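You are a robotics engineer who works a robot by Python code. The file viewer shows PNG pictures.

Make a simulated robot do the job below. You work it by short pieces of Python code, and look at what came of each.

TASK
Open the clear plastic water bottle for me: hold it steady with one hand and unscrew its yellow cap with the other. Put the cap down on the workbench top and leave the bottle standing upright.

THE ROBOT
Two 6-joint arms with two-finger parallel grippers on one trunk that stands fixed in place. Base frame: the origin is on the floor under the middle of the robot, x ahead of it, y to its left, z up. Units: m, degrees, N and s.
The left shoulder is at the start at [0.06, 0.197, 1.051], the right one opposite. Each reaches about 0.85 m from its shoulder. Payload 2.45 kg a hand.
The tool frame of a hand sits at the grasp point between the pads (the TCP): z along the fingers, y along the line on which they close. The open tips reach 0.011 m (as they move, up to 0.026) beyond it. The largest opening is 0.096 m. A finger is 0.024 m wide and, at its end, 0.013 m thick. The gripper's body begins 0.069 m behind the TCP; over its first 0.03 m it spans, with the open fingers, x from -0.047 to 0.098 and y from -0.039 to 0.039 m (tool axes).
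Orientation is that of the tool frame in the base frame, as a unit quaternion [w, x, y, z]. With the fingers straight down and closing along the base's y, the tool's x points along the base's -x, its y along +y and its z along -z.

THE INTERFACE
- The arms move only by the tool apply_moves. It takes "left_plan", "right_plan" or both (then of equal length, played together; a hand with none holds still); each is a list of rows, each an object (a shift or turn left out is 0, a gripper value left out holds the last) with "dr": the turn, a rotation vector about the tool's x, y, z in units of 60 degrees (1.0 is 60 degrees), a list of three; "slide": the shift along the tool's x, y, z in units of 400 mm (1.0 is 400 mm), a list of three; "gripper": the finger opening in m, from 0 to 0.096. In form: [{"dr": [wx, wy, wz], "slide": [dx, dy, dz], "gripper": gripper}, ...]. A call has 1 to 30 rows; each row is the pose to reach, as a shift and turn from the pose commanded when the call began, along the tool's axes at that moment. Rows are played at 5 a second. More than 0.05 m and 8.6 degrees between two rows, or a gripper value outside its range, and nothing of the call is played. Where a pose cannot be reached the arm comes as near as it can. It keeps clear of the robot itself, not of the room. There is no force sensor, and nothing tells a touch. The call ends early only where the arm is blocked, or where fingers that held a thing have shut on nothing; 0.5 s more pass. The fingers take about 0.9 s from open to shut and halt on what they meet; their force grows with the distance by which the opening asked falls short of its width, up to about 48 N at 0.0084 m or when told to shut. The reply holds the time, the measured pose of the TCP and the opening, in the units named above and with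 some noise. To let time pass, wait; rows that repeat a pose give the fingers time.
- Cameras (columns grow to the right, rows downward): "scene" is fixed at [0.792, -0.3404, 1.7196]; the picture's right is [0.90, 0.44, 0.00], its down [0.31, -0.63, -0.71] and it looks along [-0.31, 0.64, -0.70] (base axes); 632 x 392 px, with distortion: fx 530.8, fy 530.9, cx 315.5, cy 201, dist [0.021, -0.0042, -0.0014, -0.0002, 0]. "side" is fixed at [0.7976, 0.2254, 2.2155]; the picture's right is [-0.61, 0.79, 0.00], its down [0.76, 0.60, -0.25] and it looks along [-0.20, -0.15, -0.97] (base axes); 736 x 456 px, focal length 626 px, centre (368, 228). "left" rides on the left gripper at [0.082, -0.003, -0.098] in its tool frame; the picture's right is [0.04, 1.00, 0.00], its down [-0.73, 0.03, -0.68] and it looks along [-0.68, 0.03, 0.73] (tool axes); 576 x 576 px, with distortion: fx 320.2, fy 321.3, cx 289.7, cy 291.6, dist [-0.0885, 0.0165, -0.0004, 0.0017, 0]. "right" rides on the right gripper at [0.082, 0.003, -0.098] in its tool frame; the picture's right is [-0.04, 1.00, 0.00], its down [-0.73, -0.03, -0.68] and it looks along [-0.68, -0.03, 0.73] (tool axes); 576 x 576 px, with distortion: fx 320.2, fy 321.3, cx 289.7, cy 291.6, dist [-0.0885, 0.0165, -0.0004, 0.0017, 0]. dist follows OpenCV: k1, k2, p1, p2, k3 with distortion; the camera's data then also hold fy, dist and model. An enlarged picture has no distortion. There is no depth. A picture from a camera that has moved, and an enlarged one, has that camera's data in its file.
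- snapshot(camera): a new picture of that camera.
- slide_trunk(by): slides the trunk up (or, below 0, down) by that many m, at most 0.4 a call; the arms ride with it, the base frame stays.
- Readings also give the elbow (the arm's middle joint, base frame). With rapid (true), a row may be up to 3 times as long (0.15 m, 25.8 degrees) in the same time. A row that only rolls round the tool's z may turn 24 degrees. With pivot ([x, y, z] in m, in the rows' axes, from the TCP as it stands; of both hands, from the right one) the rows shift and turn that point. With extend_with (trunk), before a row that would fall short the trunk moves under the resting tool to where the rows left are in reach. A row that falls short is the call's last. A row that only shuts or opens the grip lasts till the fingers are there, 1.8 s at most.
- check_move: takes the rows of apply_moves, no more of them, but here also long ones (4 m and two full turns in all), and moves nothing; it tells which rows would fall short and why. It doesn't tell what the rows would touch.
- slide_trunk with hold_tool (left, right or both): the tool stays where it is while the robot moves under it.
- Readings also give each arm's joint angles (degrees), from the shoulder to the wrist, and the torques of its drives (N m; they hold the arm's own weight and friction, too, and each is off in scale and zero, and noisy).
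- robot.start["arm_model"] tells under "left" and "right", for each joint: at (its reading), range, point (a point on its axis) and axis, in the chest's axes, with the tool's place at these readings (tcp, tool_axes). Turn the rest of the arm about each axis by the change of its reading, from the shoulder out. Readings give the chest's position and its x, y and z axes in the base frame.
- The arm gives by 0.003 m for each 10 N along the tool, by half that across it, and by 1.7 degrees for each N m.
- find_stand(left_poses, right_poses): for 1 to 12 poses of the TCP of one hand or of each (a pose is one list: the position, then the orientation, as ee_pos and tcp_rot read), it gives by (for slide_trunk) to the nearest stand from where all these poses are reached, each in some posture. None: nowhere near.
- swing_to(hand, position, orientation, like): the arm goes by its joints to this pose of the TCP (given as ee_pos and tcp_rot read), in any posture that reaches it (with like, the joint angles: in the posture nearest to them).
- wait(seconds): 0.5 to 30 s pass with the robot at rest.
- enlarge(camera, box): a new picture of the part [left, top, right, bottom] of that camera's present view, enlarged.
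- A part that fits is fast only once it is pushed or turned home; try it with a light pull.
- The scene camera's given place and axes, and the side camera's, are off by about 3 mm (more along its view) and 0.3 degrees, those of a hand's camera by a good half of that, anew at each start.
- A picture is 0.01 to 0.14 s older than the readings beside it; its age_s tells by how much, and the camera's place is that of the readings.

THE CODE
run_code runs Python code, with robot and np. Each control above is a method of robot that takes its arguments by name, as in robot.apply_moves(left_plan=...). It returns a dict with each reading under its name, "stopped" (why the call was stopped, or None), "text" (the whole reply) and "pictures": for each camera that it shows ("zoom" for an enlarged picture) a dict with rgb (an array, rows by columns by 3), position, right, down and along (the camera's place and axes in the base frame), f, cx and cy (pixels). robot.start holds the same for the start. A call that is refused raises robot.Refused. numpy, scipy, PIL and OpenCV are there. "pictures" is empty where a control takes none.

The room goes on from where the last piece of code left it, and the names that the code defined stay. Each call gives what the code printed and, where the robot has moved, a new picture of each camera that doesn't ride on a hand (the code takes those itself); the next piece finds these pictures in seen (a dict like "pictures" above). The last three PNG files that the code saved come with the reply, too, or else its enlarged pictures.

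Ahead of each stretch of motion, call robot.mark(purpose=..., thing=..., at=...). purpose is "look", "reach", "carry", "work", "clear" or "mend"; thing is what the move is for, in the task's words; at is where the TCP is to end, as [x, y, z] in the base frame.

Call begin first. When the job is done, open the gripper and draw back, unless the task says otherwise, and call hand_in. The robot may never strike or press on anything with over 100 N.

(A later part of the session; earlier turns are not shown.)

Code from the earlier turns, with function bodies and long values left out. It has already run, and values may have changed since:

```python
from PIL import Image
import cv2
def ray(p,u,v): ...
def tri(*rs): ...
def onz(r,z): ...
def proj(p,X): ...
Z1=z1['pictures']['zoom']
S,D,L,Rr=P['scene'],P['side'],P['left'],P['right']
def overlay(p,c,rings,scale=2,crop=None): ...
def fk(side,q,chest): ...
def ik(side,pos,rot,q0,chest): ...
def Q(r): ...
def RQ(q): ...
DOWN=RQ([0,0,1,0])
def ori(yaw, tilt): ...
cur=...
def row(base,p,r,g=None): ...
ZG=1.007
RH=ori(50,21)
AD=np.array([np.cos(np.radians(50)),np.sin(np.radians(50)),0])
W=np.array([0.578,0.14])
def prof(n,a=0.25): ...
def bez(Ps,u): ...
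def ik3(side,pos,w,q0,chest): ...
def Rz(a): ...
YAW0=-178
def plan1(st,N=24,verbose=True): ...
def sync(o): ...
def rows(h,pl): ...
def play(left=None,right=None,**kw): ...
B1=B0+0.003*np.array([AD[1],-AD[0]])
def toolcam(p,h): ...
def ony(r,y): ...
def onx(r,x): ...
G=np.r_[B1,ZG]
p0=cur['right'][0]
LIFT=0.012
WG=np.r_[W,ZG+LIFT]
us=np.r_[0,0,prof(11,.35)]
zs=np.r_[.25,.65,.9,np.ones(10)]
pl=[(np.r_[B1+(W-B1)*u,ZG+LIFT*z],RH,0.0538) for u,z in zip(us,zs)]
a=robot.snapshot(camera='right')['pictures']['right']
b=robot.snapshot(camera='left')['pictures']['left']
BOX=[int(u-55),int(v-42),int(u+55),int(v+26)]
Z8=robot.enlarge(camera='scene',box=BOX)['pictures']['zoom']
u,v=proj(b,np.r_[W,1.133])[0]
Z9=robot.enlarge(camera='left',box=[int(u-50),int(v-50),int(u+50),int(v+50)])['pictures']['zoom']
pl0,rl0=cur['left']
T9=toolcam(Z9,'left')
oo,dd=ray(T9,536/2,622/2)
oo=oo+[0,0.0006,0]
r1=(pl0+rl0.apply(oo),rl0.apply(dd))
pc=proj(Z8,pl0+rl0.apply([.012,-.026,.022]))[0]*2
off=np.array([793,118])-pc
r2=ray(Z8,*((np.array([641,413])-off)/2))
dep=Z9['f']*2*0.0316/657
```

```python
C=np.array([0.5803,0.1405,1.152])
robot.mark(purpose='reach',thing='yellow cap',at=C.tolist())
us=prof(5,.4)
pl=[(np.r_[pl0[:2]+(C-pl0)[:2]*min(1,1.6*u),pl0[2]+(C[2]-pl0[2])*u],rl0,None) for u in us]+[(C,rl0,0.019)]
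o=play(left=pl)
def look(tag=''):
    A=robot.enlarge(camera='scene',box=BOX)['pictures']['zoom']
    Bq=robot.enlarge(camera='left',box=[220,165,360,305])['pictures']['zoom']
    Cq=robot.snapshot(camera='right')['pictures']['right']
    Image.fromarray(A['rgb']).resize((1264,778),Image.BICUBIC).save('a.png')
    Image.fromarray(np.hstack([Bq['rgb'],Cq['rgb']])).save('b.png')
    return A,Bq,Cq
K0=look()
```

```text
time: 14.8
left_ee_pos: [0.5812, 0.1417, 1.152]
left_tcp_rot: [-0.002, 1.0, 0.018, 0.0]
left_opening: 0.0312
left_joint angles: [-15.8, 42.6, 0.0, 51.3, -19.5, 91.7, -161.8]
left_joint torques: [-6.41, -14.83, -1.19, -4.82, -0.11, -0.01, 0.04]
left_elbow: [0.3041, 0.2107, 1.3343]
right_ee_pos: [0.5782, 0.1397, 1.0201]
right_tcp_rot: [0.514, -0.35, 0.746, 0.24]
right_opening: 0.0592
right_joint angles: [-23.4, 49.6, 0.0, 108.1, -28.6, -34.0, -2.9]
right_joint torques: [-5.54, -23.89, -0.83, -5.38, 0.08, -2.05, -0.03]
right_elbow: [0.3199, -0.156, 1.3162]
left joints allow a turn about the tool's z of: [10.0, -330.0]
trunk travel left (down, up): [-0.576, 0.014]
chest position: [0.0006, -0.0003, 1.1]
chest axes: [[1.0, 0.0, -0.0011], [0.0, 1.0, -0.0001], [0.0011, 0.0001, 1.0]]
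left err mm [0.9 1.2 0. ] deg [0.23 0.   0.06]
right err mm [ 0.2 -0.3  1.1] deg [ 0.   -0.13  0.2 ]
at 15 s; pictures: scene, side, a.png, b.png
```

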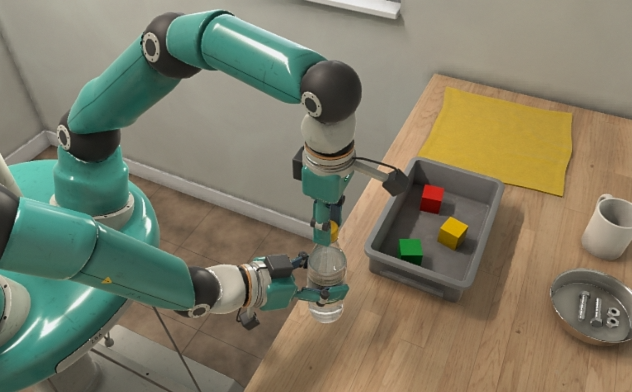

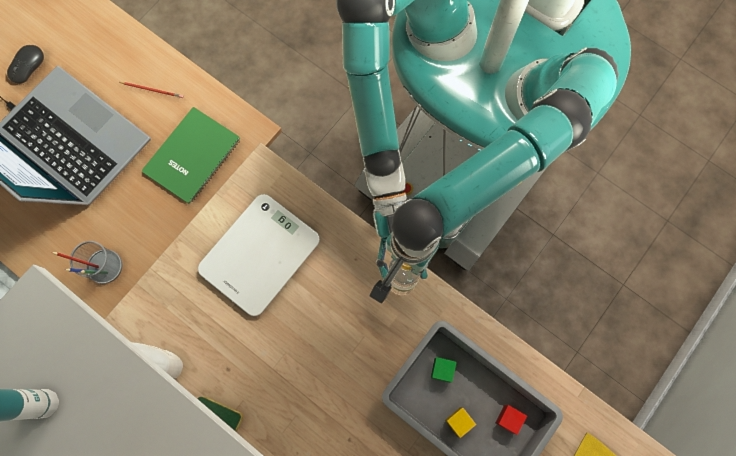

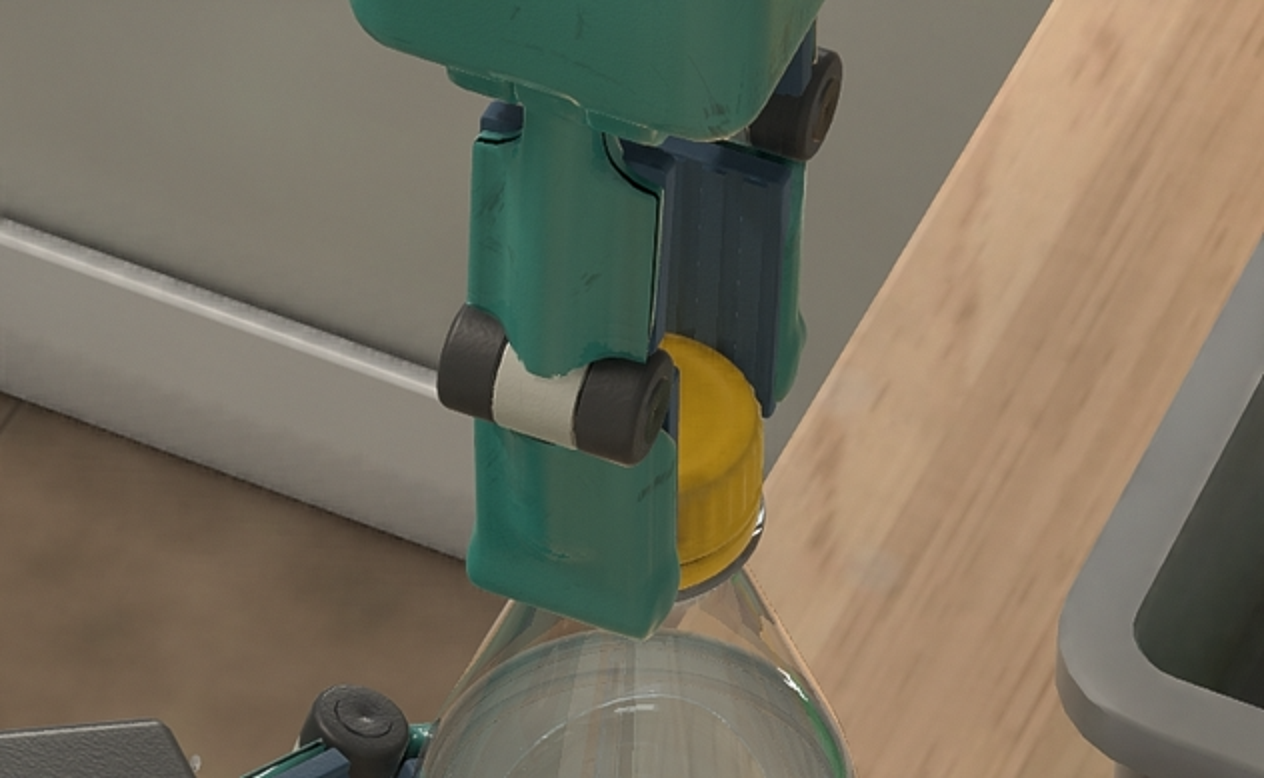

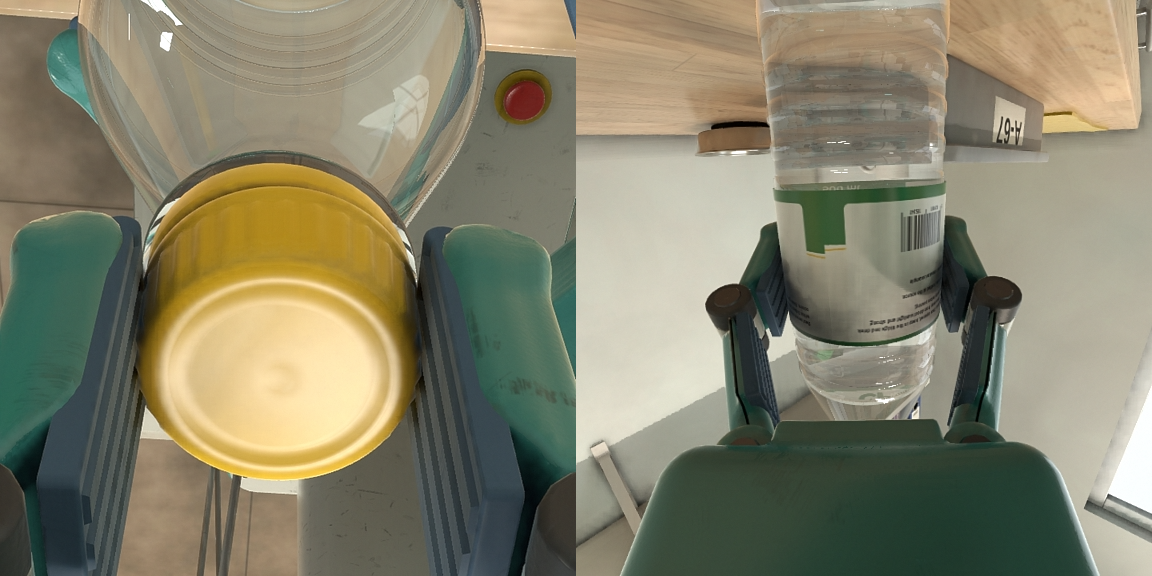

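```python
T=toolcam(K0[1],'left')
print('tips',onx(ray(T,139,217),.012),onx(ray(T,425,227),.012))
oo2,dd2=ray(T,279,380);oo2=oo2+[0,.0006,0]
r3=(C+rl0.apply(oo2),rl0.apply(dd2))
print(tri(r1,r3),onz(r3,1.139))
print('cap lower edge',onx(ray(T,281,186),.0157),'flange',onx(ray(T,281,151),.0167))
def turnplan(a0,a1,z0,z1,n):
    return [(np.r_[C[:2],z0+(z1-z0)*u],Rz(a0+(a1-a0)*u)*DOWN,None) for u in prof(n,.15)]
n=18;us=prof(n,.17);print(np.diff(np.r_[0,us])*326)
tp=[{'dr':[0,0,float(-326*u/60)],'slide':[0,0,float(-0.0025*u/0.4)]} for u in us]
print(robot.check_move(left_plan=tp)['text'])
```

```text
tips [ 0.012  -0.0159  0.0243] [0.012  0.0145 0.0243]
(array([0.5816, 0.1406, 1.1413]), [0.0, 0.0]) [0.5799 0.1405 1.139 ]
cap lower edge [ 0.0157 -0.001   0.0252] flange [ 0.0167 -0.0011  0.031 ]
[ 3.5655 10.6964 17.8273 21.8078 21.8206 21.8206 21.8206 21.8206 21.8206 21.8206 21.8206 21.8206 21.8206 21.8206 21.8078 17.8273 10.6964  3.5655]
every row is in reach
at 15 s; pictures: scene, side
```

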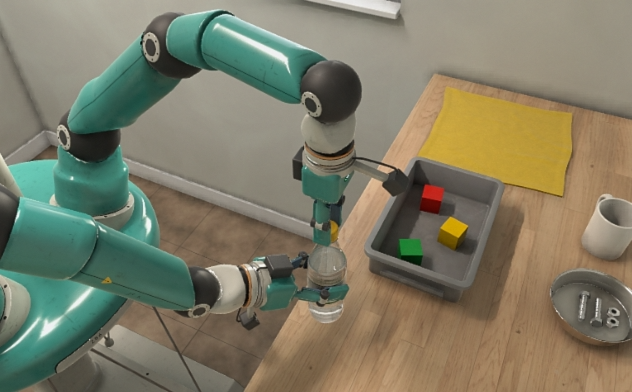

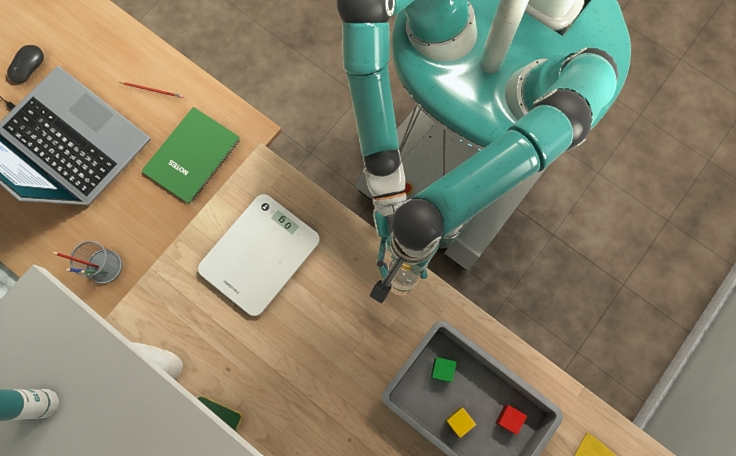

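```python
robot.mark(purpose='work',thing='yellow cap',at=(C+[0,0,.0025]).tolist())
o=robot.apply_moves(left_plan=tp);print(o['text'],o['stopped'])
YAW=YAW0+326
cur['left']=(C+[0,0,.0025],Rz(YAW)*DOWN)
K1=look()
```

```text
time: 19.1
left_ee_pos: [0.5796, 0.1418, 1.1555]
left_tcp_rot: [-0.001, 0.962, -0.275, 0.0]
left_opening: 0.0312
left_joint angles: [-15.9, 42.4, 0.0, 50.9, -19.4, 92.1, 164.1]
left_joint torques: [-7.0, -15.06, -1.09, -4.63, -0.16, -0.11, 0.08]
left_elbow: [0.3021, 0.2084, 1.3348]
right_ee_pos: [0.5784, 0.1388, 1.0205]
right_tcp_rot: [0.513, -0.347, 0.748, 0.238]
right_opening: 0.0592
right_joint angles: [-23.5, 49.6, 0.0, 108.1, -28.1, -33.9, -3.1]
right_joint torques: [-5.42, -23.69, -0.73, -5.6, 0.05, -1.97, -0.06]
right_elbow: [0.3199, -0.156, 1.3162]
left joints allow a turn about the tool's z of: [330.0, 0.0]
trunk travel left (down, up): [-0.576, 0.014]
chest position: [0.0014, -0.0003, 1.1002]
chest axes: [[1.0, 0.0, -0.0013], [0.0, 1.0, -0.0002], [0.0013, 0.0002, 1.0]] None
at 19 s; pictures: scene, side, a.png, b.png
```

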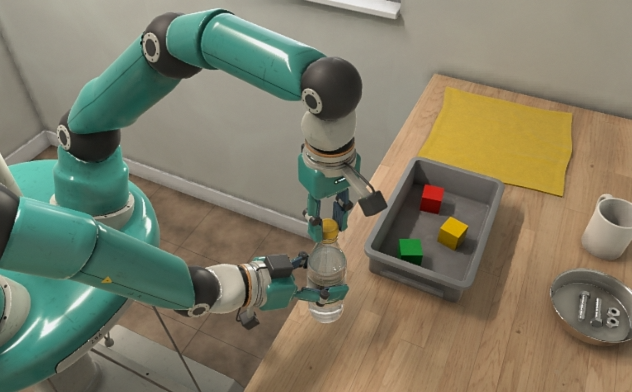

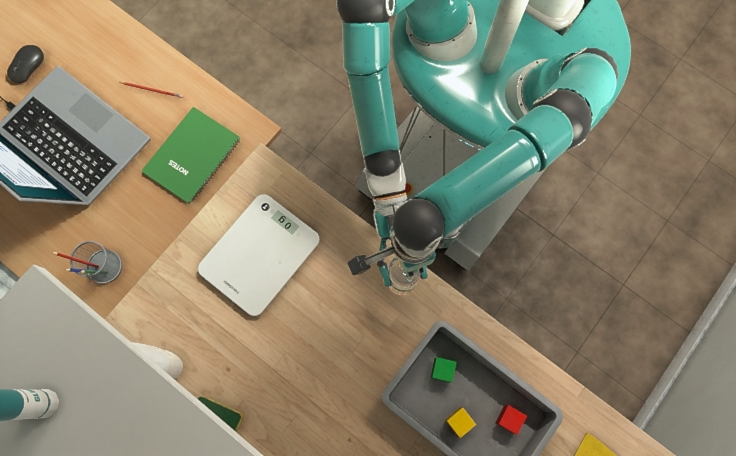

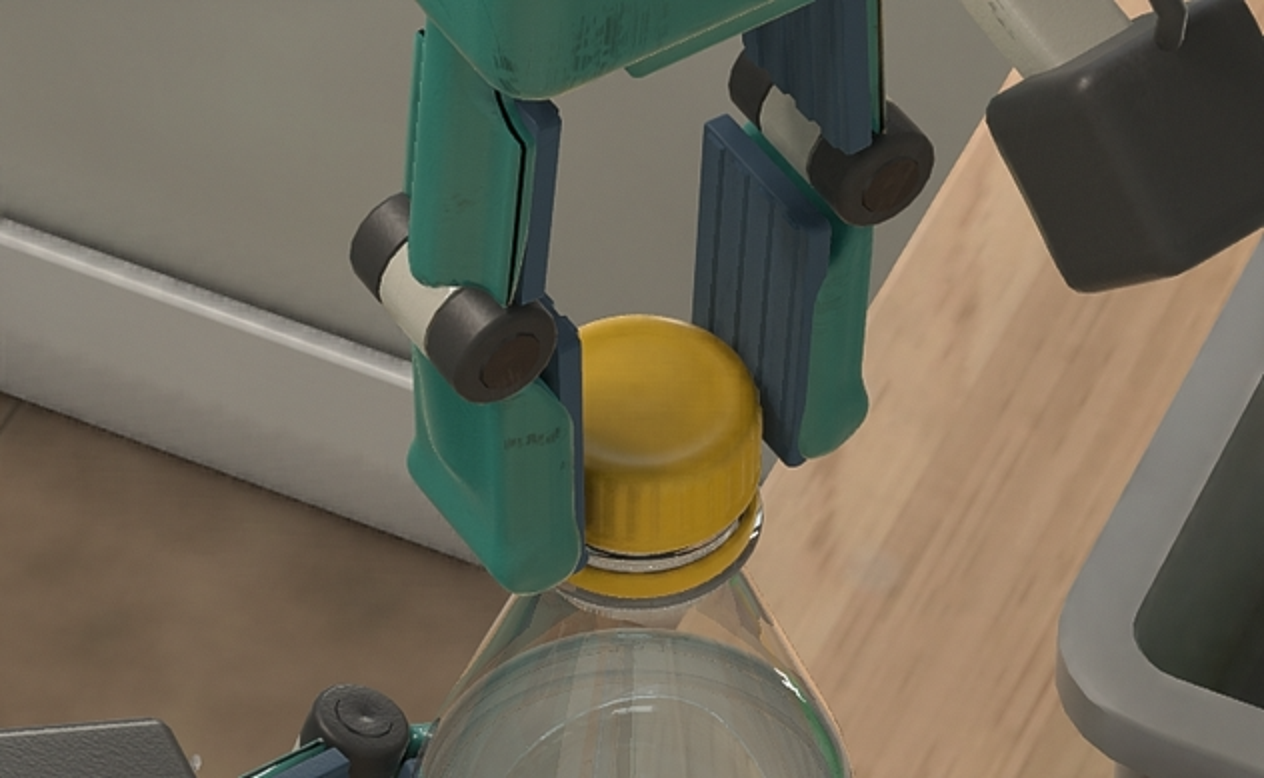

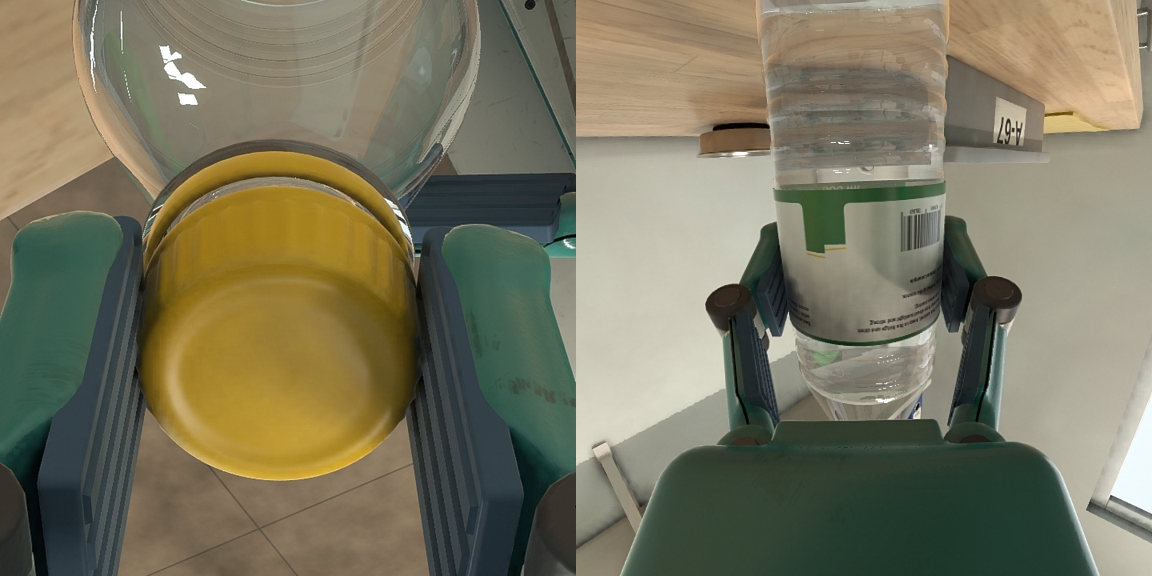

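```python
p0,r0=cur['left']
robot.mark(purpose='work',thing='yellow cap',at=(p0+[0,0,.004]).tolist())
o=play(left=[(p0+[0,0,.002],r0,None),(p0+[0,0,.004],r0,None)])
K2=look()
```

```text
time: 19.7
left_ee_pos: [0.5801, 0.1404, 1.1591]
left_tcp_rot: [-0.001, 0.961, -0.276, 0.0]
left_opening: 0.0312
left_joint angles: [-16.1, 42.8, 0.0, 49.6, -19.4, 93.1, 163.9]
left_joint torques: [-6.52, -14.4, -1.2, -5.03, -0.09, 0.04, 0.02]
left_elbow: [0.305, 0.2107, 1.3312]
right_ee_pos: [0.5782, 0.1387, 1.0208]
right_tcp_rot: [0.513, -0.348, 0.747, 0.239]
right_opening: 0.0592
right_joint angles: [-23.6, 49.6, 0.0, 108.1, -28.1, -33.9, -3.1]
right_joint torques: [-5.39, -23.74, -0.8, -5.55, 0.08, -2.08, -0.02]
right_elbow: [0.3199, -0.156, 1.3162]
left joints allow a turn about the tool's z of: [330.0, 0.0]
trunk travel left (down, up): [-0.576, 0.014]
chest position: [0.0011, -0.0004, 1.1002]
chest axes: [[1.0, 0.0, -0.001], [0.0, 1.0, -0.0001], [0.001, 0.0001, 1.0]]
left err mm [-0.2 -0.1  0.6] deg [ 0.11 -0.03 -0.05]
right err mm [ 0.2 -1.3  1.8] deg [-0.03  0.03 -0.04]
at 20 s; pictures: scene, side, a.png, b.png
```

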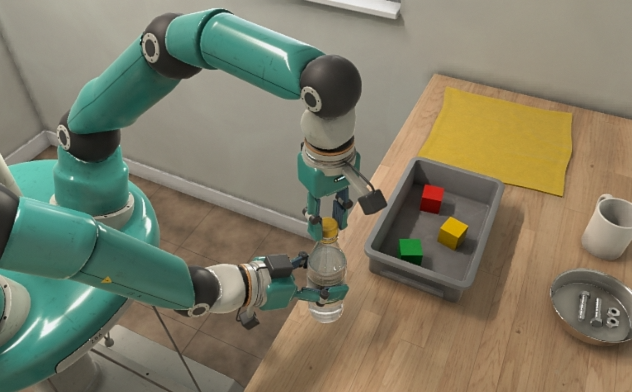

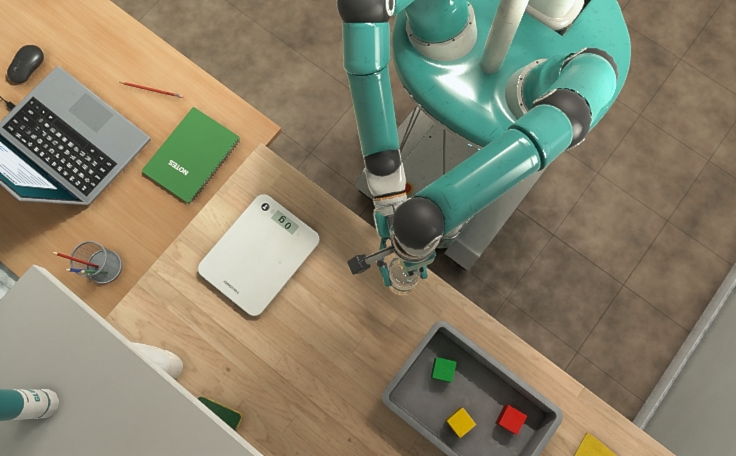

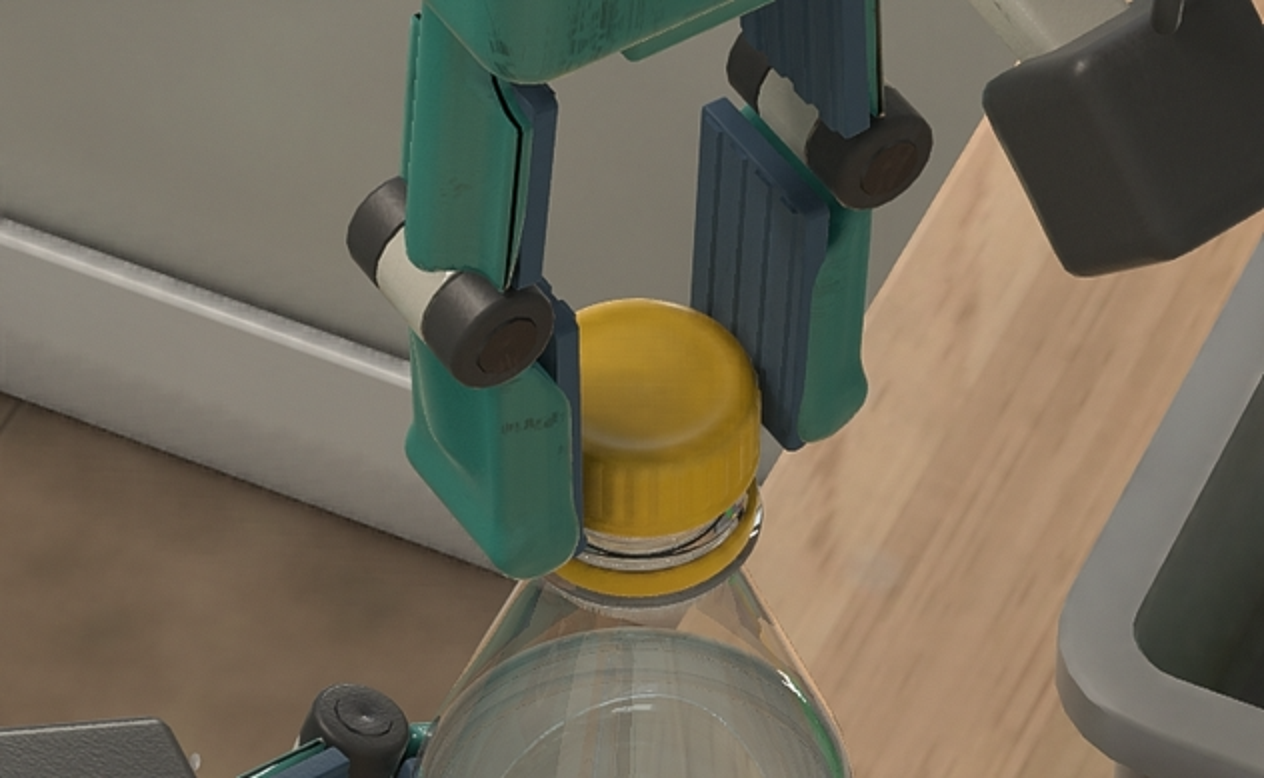

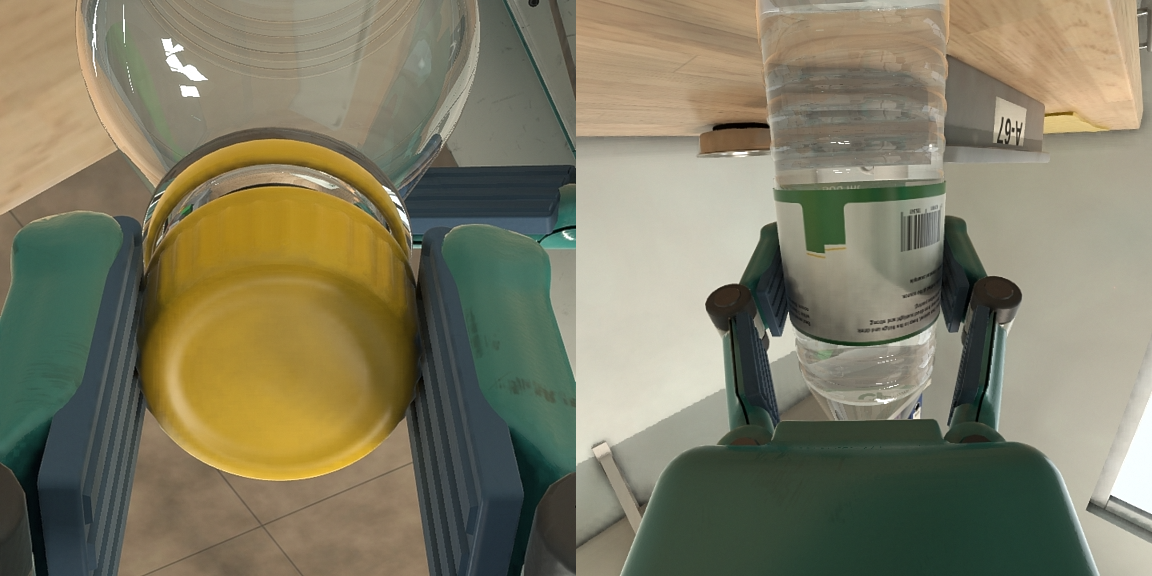

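```python
def knot(p,X,w=7):
    u,v=proj(p,X)[0];g=cv2.cvtColor(p['rgb'],cv2.COLOR_RGB2GRAY).astype(np.float32)
    g=cv2.GaussianBlur(g,(0,0),1.3)-cv2.GaussianBlur(g,(0,0),5)
    u0,v0=int(round(u))-w,int(round(v))-w
    pa=cv2.resize(g[v0:v0+2*w+1,u0:u0+2*w+1],None,fx=8,fy=8,interpolation=cv2.INTER_CUBIC)
    j,i=np.unravel_index(pa.argmin(),pa.shape)
    uv=(u0+(i+.5)/8-.5,v0+(j+.5)/8-.5);print(np.round([u,v],1),uv,round(float(pa.min()),1))
    return ray(p,*uv)
X=np.array([0.5993,0.0398,0.912])
rs=[knot(p,X) for p in (S,D,L,Rr,b)]
print(tri(*rs),tri(*rs[2:]))
CP=np.array([0.60,0.175]);p0,r0=cur['left']
N=24
ZC=0.913+0.0252+0.012
lift=np.r_[.2,.55,.85,np.ones(N-3)]
ud=np.r_[np.zeros(8),prof(N-8,.35)];ur=np.r_[0,0,prof(17,.18),np.ones(N-19)]
lp=[(np.r_[p0[:2]+(CP-p0[:2])*r,p0[2]+0.024*l+(ZC-p0[2]-0.024)*d],Rz(YAW-116*r)*DOWN,None) for l,d,r in zip(lift,ud,ur)]
ub=np.r_[0,0,0,prof(14,.4),np.ones(N-17)];zb=np.r_[np.zeros(15),prof(7,.4),1,1]
rp=[(np.r_[W+(B1-W)*u,ZG+LIFT-(LIFT+0.001)*z],RH,None) for u,z in zip(ub,zb)]
for l_,r_ in zip(lp,rp):
    cam=l_[0]+l_[1].apply([.1,0,-.1])
    seg=[r_[0]+RH.apply([0,0,-t]) for t in np.linspace(0,.22,12)]
    lseg=[l_[0]+[0,0,t] for t in np.linspace(-.025,.22,12)]
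    print(l_[0],r_[0],round(min(np.linalg.norm(cam-x) for x in seg),3),round(min(np.linalg.norm(y-x) for x in seg for y in lseg),3))
print(robot.check_move(left_plan=rows('left',lp),right_plan=rows('right',rp))['text'])
```

```text
[311.2 367.6] (np.float64(310.0625), np.float64(367.4375)) -15.1
[356.5 258.6] (np.float64(355.4375), np.float64(258.9375)) -10.6
[156. 201.] (np.float64(153.6875), np.float64(201.6875)) -17.4
[371.2 220.9] (np.float64(368.3125), np.float64(221.6875)) -21.5
[387.  94.] (np.float64(389.3125), np.float64(90.8125)) -18.8
(array([0.6005, 0.0374, 0.9128]), [0.0029, 0.0015, 0.0013, 0.0019, 0.0024]) (array([0.6019, 0.0362, 0.9097]), [0.0014, 0.0, 0.0013])
[0.5803 0.1405 1.1633] [0.578 0.14  1.019] 0.255 0.112
[0.5803 0.1405 1.1717] [0.578 0.14  1.019] 0.262 0.12
[0.5805 0.1409 1.1789] [0.578 0.14  1.019] 0.267 0.127
[0.5812 0.1421 1.1825] [0.58   0.1402 1.019 ] 0.268 0.13
[0.5824 0.1441 1.1825] [0.5858 0.1407 1.019 ] 0.261 0.13
[0.5838 0.1466 1.1825] [0.5956 0.1415 1.019 ] 0.252 0.129
[0.5852 0.1491 1.1825] [0.6093 0.1427 1.019 ] 0.24 0.128
[0.5866 0.1516 1.1825] [0.6268 0.1443 1.019 ] 0.227 0.127
[0.588  0.154  1.1805] [0.648  0.1461 1.019 ] 0.213 0.127
[0.5894 0.1565 1.1745] [0.6699 0.148  1.019 ] 0.197 0.125
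[0.5909 0.159  1.1646] [0.6918 0.1499 1.019 ] 0.181 0.124
[0.5923 0.1615 1.1506] [0.713  0.1518 1.019 ] 0.168 0.124
[0.5937 0.1639 1.1326] [0.7305 0.1533 1.019 ] 0.159 0.124
[0.5951 0.1664 1.111 ] [0.7442 0.1545 1.019 ] 0.154 0.126
[0.5965 0.1689 1.0887] [0.754  0.1554 1.019 ] 0.155 0.13
[0.5979 0.1714 1.0663] [0.7598 0.1559 1.0184] 0.16 0.134
[0.5991 0.1734 1.044 ] [0.7618 0.1561 1.0168] 0.166 0.136
[0.5998 0.1746 1.0217] [0.7618 0.1561 1.014 ] 0.168 0.136
[0.6    0.175  1.0001] [0.7618 0.1561 1.011 ] 0.168 0.136
[0.6    0.175  0.9821] [0.7618 0.1561 1.0082] 0.167 0.136
[0.6    0.175  0.9681] [0.7618 0.1561 1.0066] 0.167 0.137
[0.6    0.175  0.9582] [0.7618 0.1561 1.006 ] 0.168 0.136
[0.6    0.175  0.9522] [0.7618 0.1561 1.006 ] 0.169 0.136
[0.6    0.175  0.9502] [0.7618 0.1561 1.006 ] 0.169 0.136
every row is in reach
at 20 s; pictures: scene, side
```

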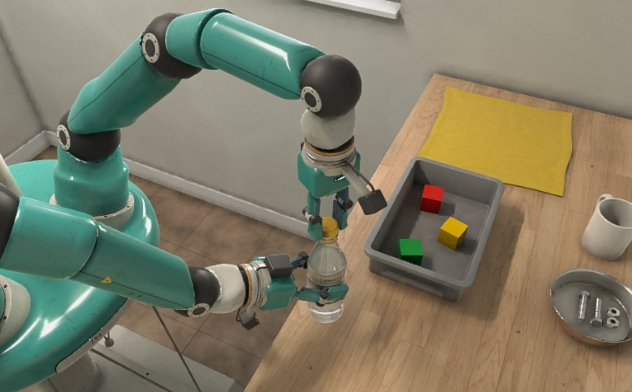

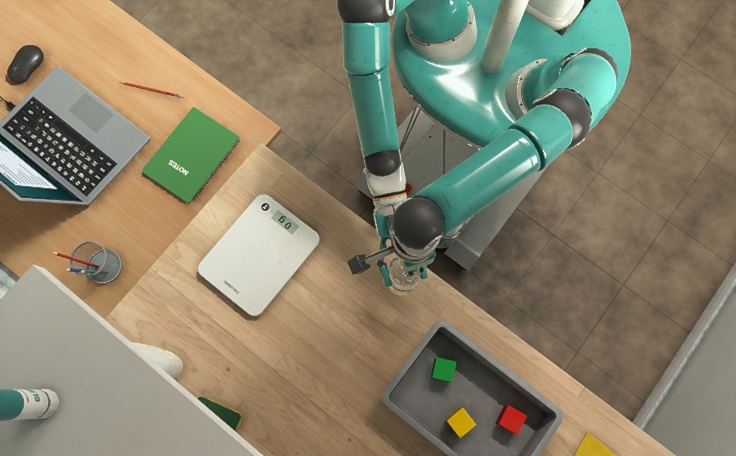

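```python
CP=np.array([0.587,0.177]);N=26
ZC=0.910+0.0252
lift=np.r_[.2,.55,.85,np.ones(N-3)]
H=p0[2]+0.024-ZC
drop=np.array([2,6,11,16,21,24,25,25,25,24,21,17,13,9,6,4,2.5,1.5]);ud=np.r_[np.zeros(8),np.cumsum(drop)/drop.sum()]
ur=np.r_[0,0,prof(16,.18),np.ones(N-18)]
lp=[(np.r_[p0[:2]+(CP-p0[:2])*r,p0[2]+0.024*l-H*d],Rz(YAW-106*r)*DOWN,None) for l,d,r in zip(lift,ud,ur)]
ub=np.r_[0,0,0,prof(14,.4),np.ones(N-17)];zb=np.r_[np.zeros(16),prof(10,.4)]
rp=[(np.r_[W+(B1-W)*u,ZG+LIFT-(LIFT+0.001)*z],RH,None) for u,z in zip(ub,zb)]
ck=robot.check_move(left_plan=rows('left',lp),right_plan=rows('right',rp))['text'];print(ck,len(lp),len(rp))
if 'every row' in ck:
    robot.mark(purpose='carry',thing='yellow cap and bottle',at=lp[-1][0].tolist())
    o=play(lp,rp)
    A=robot.enlarge(camera='scene',box=[290,245,480,370])['pictures']['zoom']
    Bq=robot.enlarge(camera='left',box=[220,165,360,305])['pictures']['zoom']
    Cq=robot.snapshot(camera='right')['pictures']['right']
    Image.fromarray(A['rgb']).resize((1264,784),Image.BICUBIC).save('a.png')
    Image.fromarray(np.hstack([Bq['rgb'],Cq['rgb']])).save('b.png')
```

```text
every row is in reach 26 26
time: 25.5
left_ee_pos: [0.5868, 0.1781, 0.9365]
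left_tcp_rot: [0.002, -0.359, 0.933, 0.0]
left_opening: 0.0312
left_joint angles: [-4.2, 49.3, 0.0, 77.5, -24.3, 56.9, 60.3]
left_joint torques: [-6.5, -15.72, -1.02, -3.65, -0.02, 0.07, 0.03]
left_elbow: [0.3367, 0.2457, 1.287]
right_ee_pos: [0.7613, 0.1554, 1.0076]
right_tcp_rot: [0.513, -0.348, 0.748, 0.238]
right_opening: 0.0592
right_joint angles: [-17.5, 76.3, 0.0, 45.9, -106.3, -20.8, 76.4]
right_joint torques: [-7.75, -28.75, -0.57, -5.98, 0.49, -0.5, 0.04]
right_elbow: [0.3774, -0.1177, 1.1772]
left joints allow a turn about the tool's z of: [230.0, -110.0]
right joints allow a turn about the tool's z of: [90.0, -250.0]
trunk travel left (down, up): [-0.576, 0.014]
chest position: [0.0012, -0.0005, 1.1003]
chest axes: [[1.0, 0.0, -0.0011], [0.0, 1.0, 0.0], [0.0011, 0.0, 1.0]]
left err mm [-0.2  1.1  1.3] deg [ 0.08 -0.21  0.09]
right err mm [-0.5 -0.7  1.6] deg [-0.14  0.05 -0.14]
at 25 s; pictures: scene, side, a.png, b.png
```

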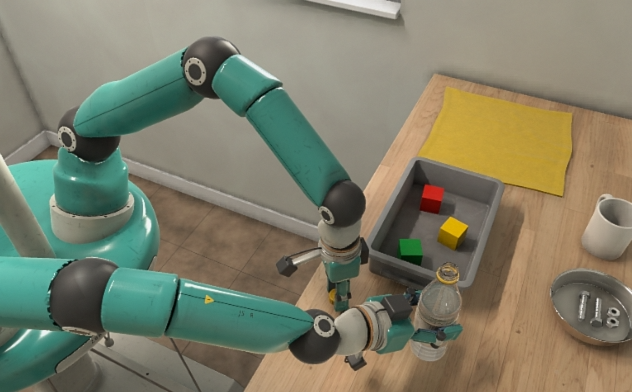

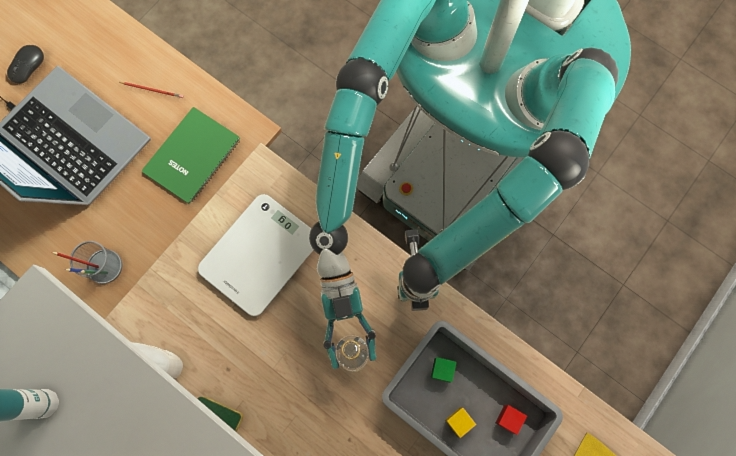

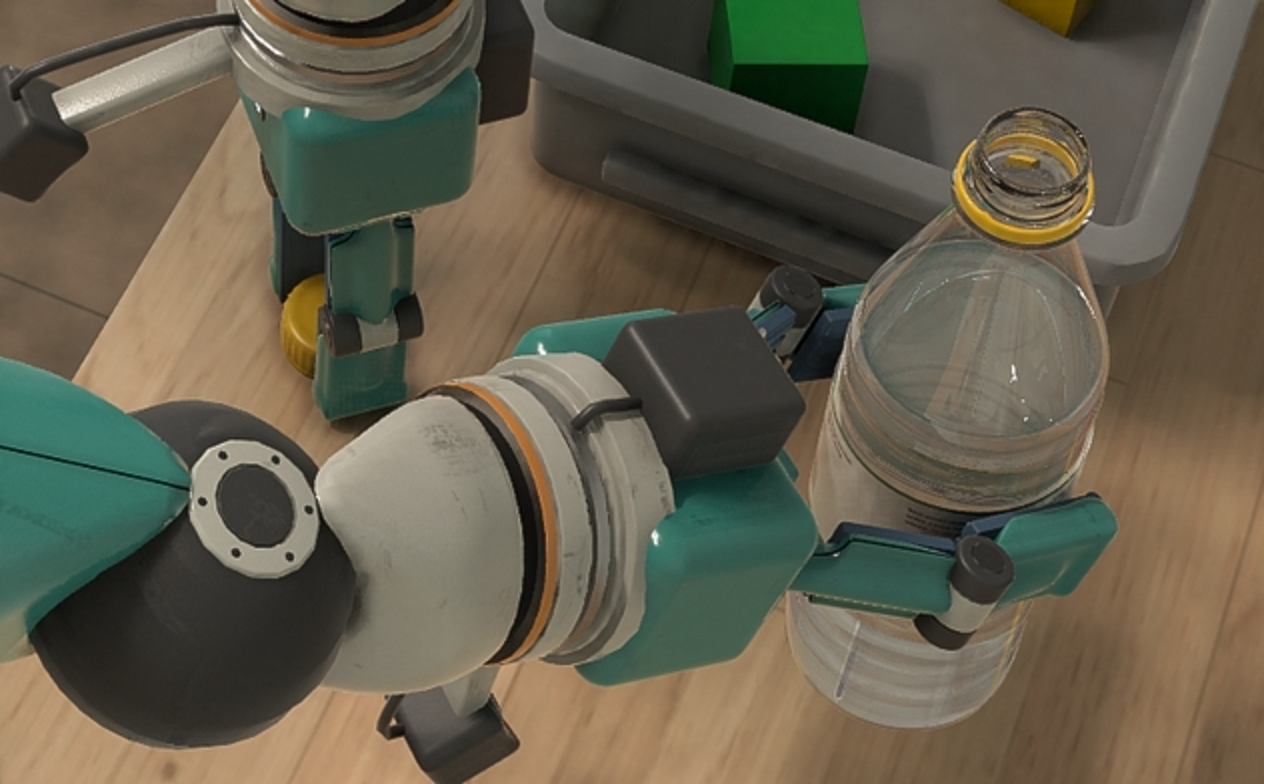

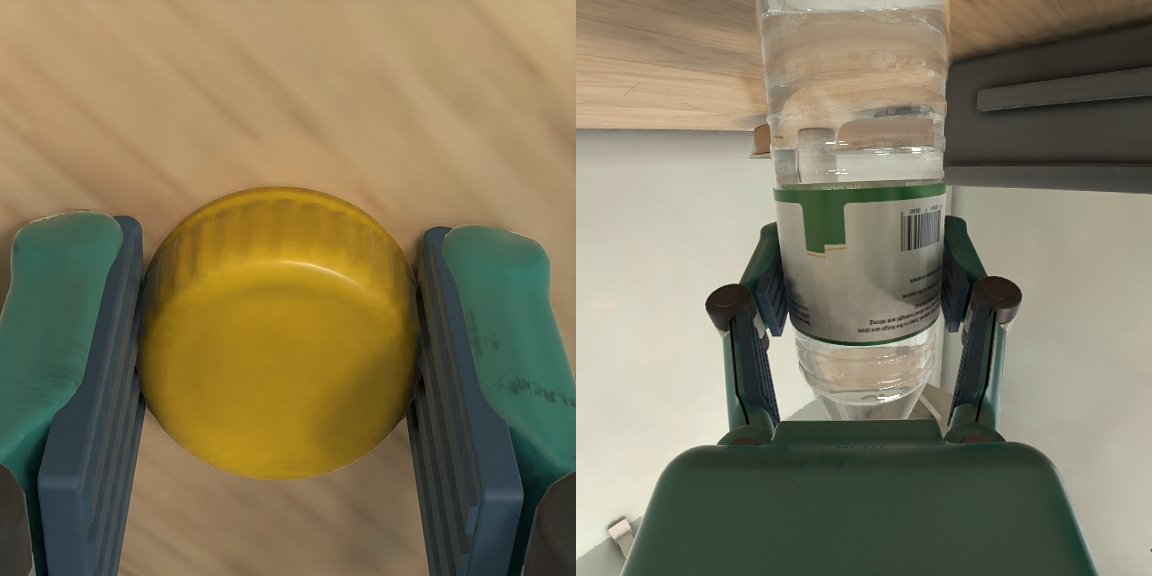

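```python
Ln=robot.snapshot(camera='left')['pictures']['left']
def warp(p,z,x0,x1,y0,y1,res=0.0007):
    xs,ys=np.meshgrid(np.arange(x0,x1,res),np.arange(y0,y1,res),indexing='ij')
    uv=proj(p,np.stack([xs.ravel(),ys.ravel(),np.full(xs.size,z)],1)).reshape(*xs.shape,2).astype(np.float32)
    return cv2.remap(p['rgb'],uv[...,0],uv[...,1],cv2.INTER_CUBIC)
ims=[warp(p,0.911,.50,.78,0.0,.27,.0005) for p in (Ln,b,L)]
Image.fromarray(np.hstack(ims)).save('a.png');Image.fromarray(Ln['rgb']).resize((1152,1152),Image.BICUBIC).save('b.png')
Zc=robot.enlarge(camera='scene',box=[290,270,396,335])['pictures']['zoom']
Image.fromarray(Zc['rgb']).resize((1264,784),Image.BICUBIC).save('c.png')
def hp(im):
    g=cv2.cvtColor(im,cv2.COLOR_RGB2GRAY).astype(np.float32);g=np.log(g+1)
    return cv2.GaussianBlur(g,(0,0),1.5)-cv2.GaussianBlur(g,(0,0),6)
for box in [(.535,.59,.07,.13),(.535,.56,.17,.23),(.62,.68,.08,.14),(.58,.63,.06,.11)]:
  for z in (0.903,0.907,0.911,0.915):
    A_=hp(warp(Ln,z,*box,.0005));B_=hp(warp(b,z,box[0]-.008,box[1]+.008,box[2]-.008,box[3]+.008,.0005))
    m=cv2.matchTemplate(B_,A_,cv2.TM_CCOEFF_NORMED);i,j=np.unravel_index(m.argmax(),m.shape)
    print(box,z,round(float(m.max()),2),(i-16)*.5,(j-16)*.5)
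```

```text
(0.535, 0.59, 0.07, 0.13) 0.903 0.06 6.0 7.5
(0.535, 0.59, 0.07, 0.13) 0.907 0.05 7.5 8.0
(0.535, 0.59, 0.07, 0.13) 0.911 0.05 8.0 6.0
(0.535, 0.59, 0.07, 0.13) 0.915 0.08 -8.0 -8.0
(0.535, 0.56, 0.17, 0.23) 0.903 0.2 -6.0 -4.5
(0.535, 0.56, 0.17, 0.23) 0.907 0.21 -4.0 -1.5
(0.535, 0.56, 0.17, 0.23) 0.911 0.2 -2.5 0.5
(0.535, 0.56, 0.17, 0.23) 0.915 0.21 -0.5 3.0
(0.62, 0.68, 0.08, 0.14) 0.903 0.16 3.0 8.0
(0.62, 0.68, 0.08, 0.14) 0.907 0.16 7.0 8.0
(0.62, 0.68, 0.08, 0.14) 0.911 0.32 -3.0 1.0
(0.62, 0.68, 0.08, 0.14) 0.915 0.31 1.0 8.0
(0.58, 0.63, 0.06, 0.11) 0.903 0.19 -8.0 5.5
(0.58, 0.63, 0.06, 0.11) 0.907 0.14 -7.5 5.5
(0.58, 0.63, 0.06, 0.11) 0.911 0.04 -8.0 5.5
(0.58, 0.63, 0.06, 0.11) 0.915 0.02 -6.0 7.0
at 25 s; pictures: a.png, b.png, c.png
```

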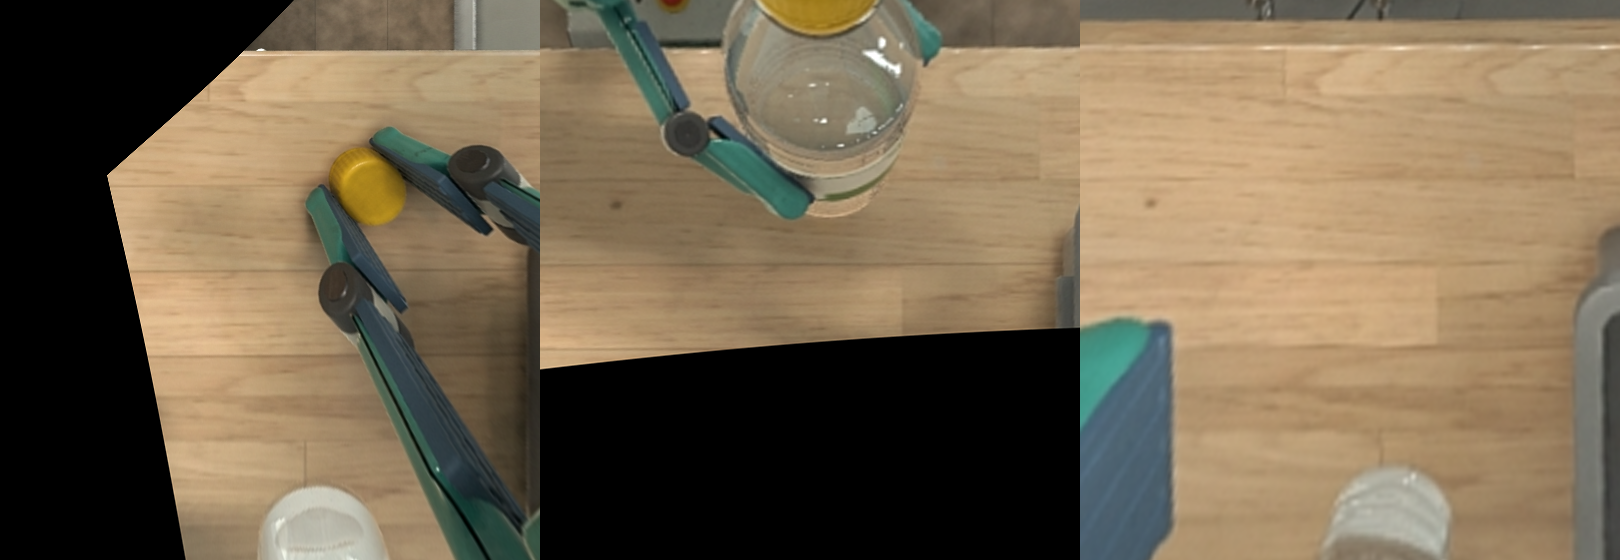

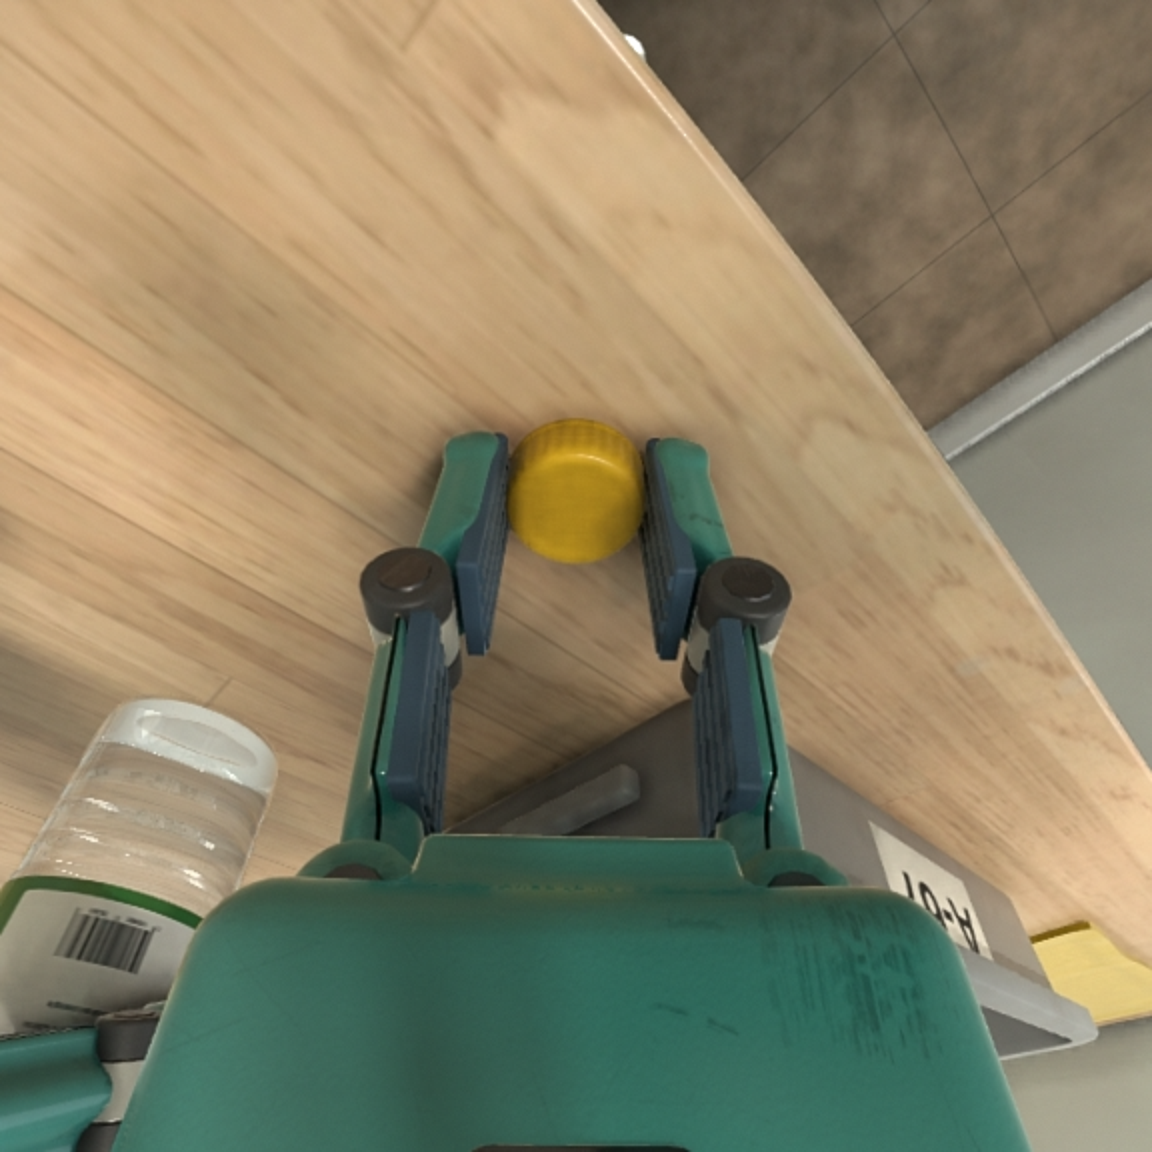

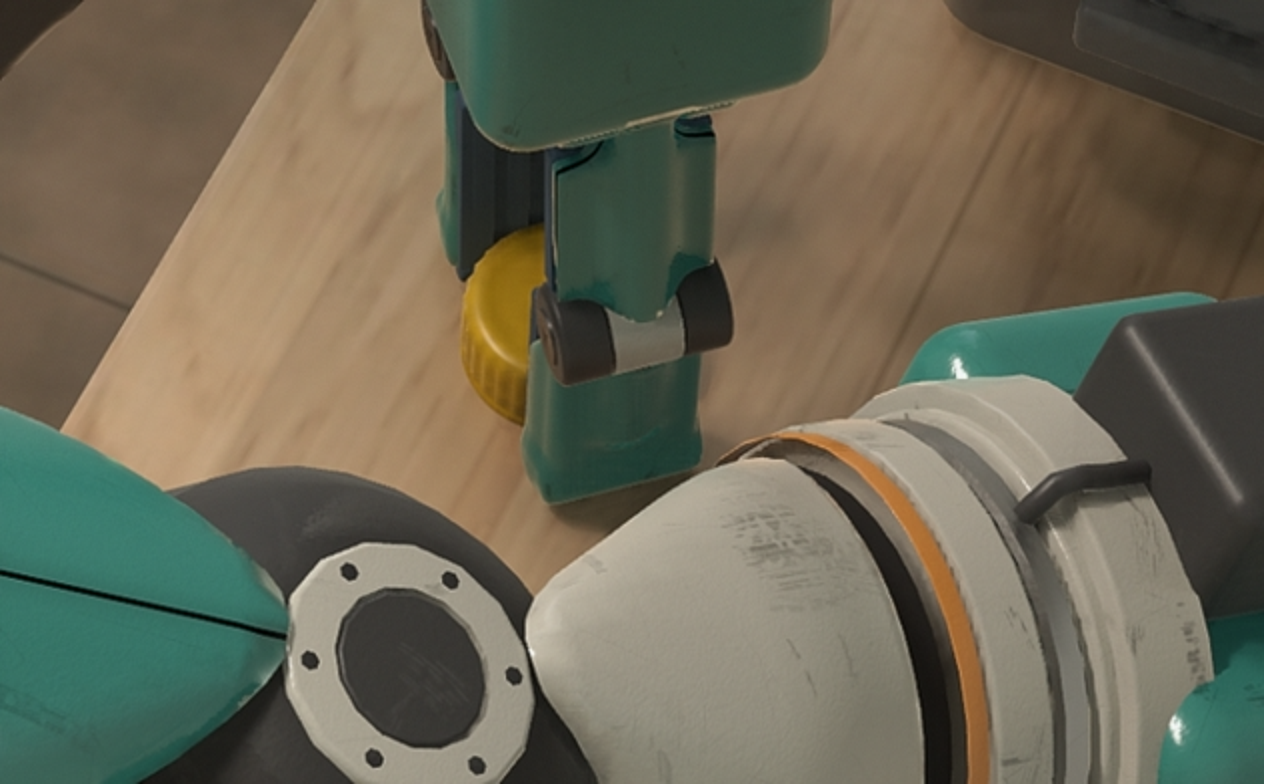

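```python
pL,rL=cur['left'];pR,_=cur['right']
N=14
ul=np.r_[0,prof(10,.35),np.ones(N-11)];ur=np.r_[np.zeros(5),prof(9,.4)]
EL=pL+[-0.04,0.03,0.16];ER=pR-0.14*AD+[0,0,0.05]
lp=[(bez([pL,pL+[0,0,.11],EL],u),rL,0.055) for u in ul]
rp=[(bez([pR,pR-0.08*AD+[0,0,.01],ER],u),RH,None if i==0 else 0.096) for i,u in enumerate(ur)]
ck=robot.check_move(left_plan=rows('left',lp),right_plan=rows('right',rp))['text'];print(ck)
if 'every row' in ck:
    robot.mark(purpose='clear',thing='yellow cap and bottle',at=EL.tolist())
    o=play(lp,rp)
    A=robot.enlarge(camera='scene',box=[290,245,480,370])['pictures']['zoom']
    Bq=robot.snapshot(camera='left')['pictures']['left']
    Cq=robot.snapshot(camera='right')['pictures']['right']
    Image.fromarray(A['rgb']).resize((1264,784),Image.BICUBIC).save('a.png')
    Image.fromarray(np.hstack([Bq['rgb'],Cq['rgb']])).save('b.png')
```

```text
every row is in reach
time: 29.1
left_ee_pos: [0.5469, 0.2066, 1.0959]
left_tcp_rot: [0.002, -0.359, 0.933, 0.001]
left_opening: 0.0548
left_joint angles: [-7.8, 32.0, 0.0, 76.4, -20.8, 75.2, 55.9]
left_joint torques: [-5.63, -13.06, -1.16, -4.68, -0.07, -0.03, 0.05]
left_elbow: [0.266, 0.2598, 1.3588]
right_ee_pos: [0.6719, 0.0473, 1.0571]
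right_tcp_rot: [0.512, -0.349, 0.748, 0.238]
right_opening: 0.0961
right_joint angles: [-11.2, 48.1, 0.0, 90.9, -71.3, -26.3, 34.1]
right_joint torques: [-5.21, -21.68, -0.42, -5.12, 0.29, -1.13, 0.01]
right_elbow: [0.3274, -0.2162, 1.3027]
left joints allow a turn about the tool's z of: [220.0, -110.0]
right joints allow a turn about the tool's z of: [140.0, -200.0]
trunk travel left (down, up): [-0.576, 0.014]
chest position: [0.001, -0.0003, 1.1008]
chest axes: [[1.0, 0.0, -0.0008], [0.0, 1.0, -0.0001], [0.0008, 0.0001, 1.0]]
left err mm [-0.1 -0.4  0.7] deg [ 0.19 -0.17  0.09]
right err mm [ 0.1 -1.5  1.1] deg [-0.24  0.1  -0.03]
at 29 s; pictures: scene, side, a.png, b.png
```

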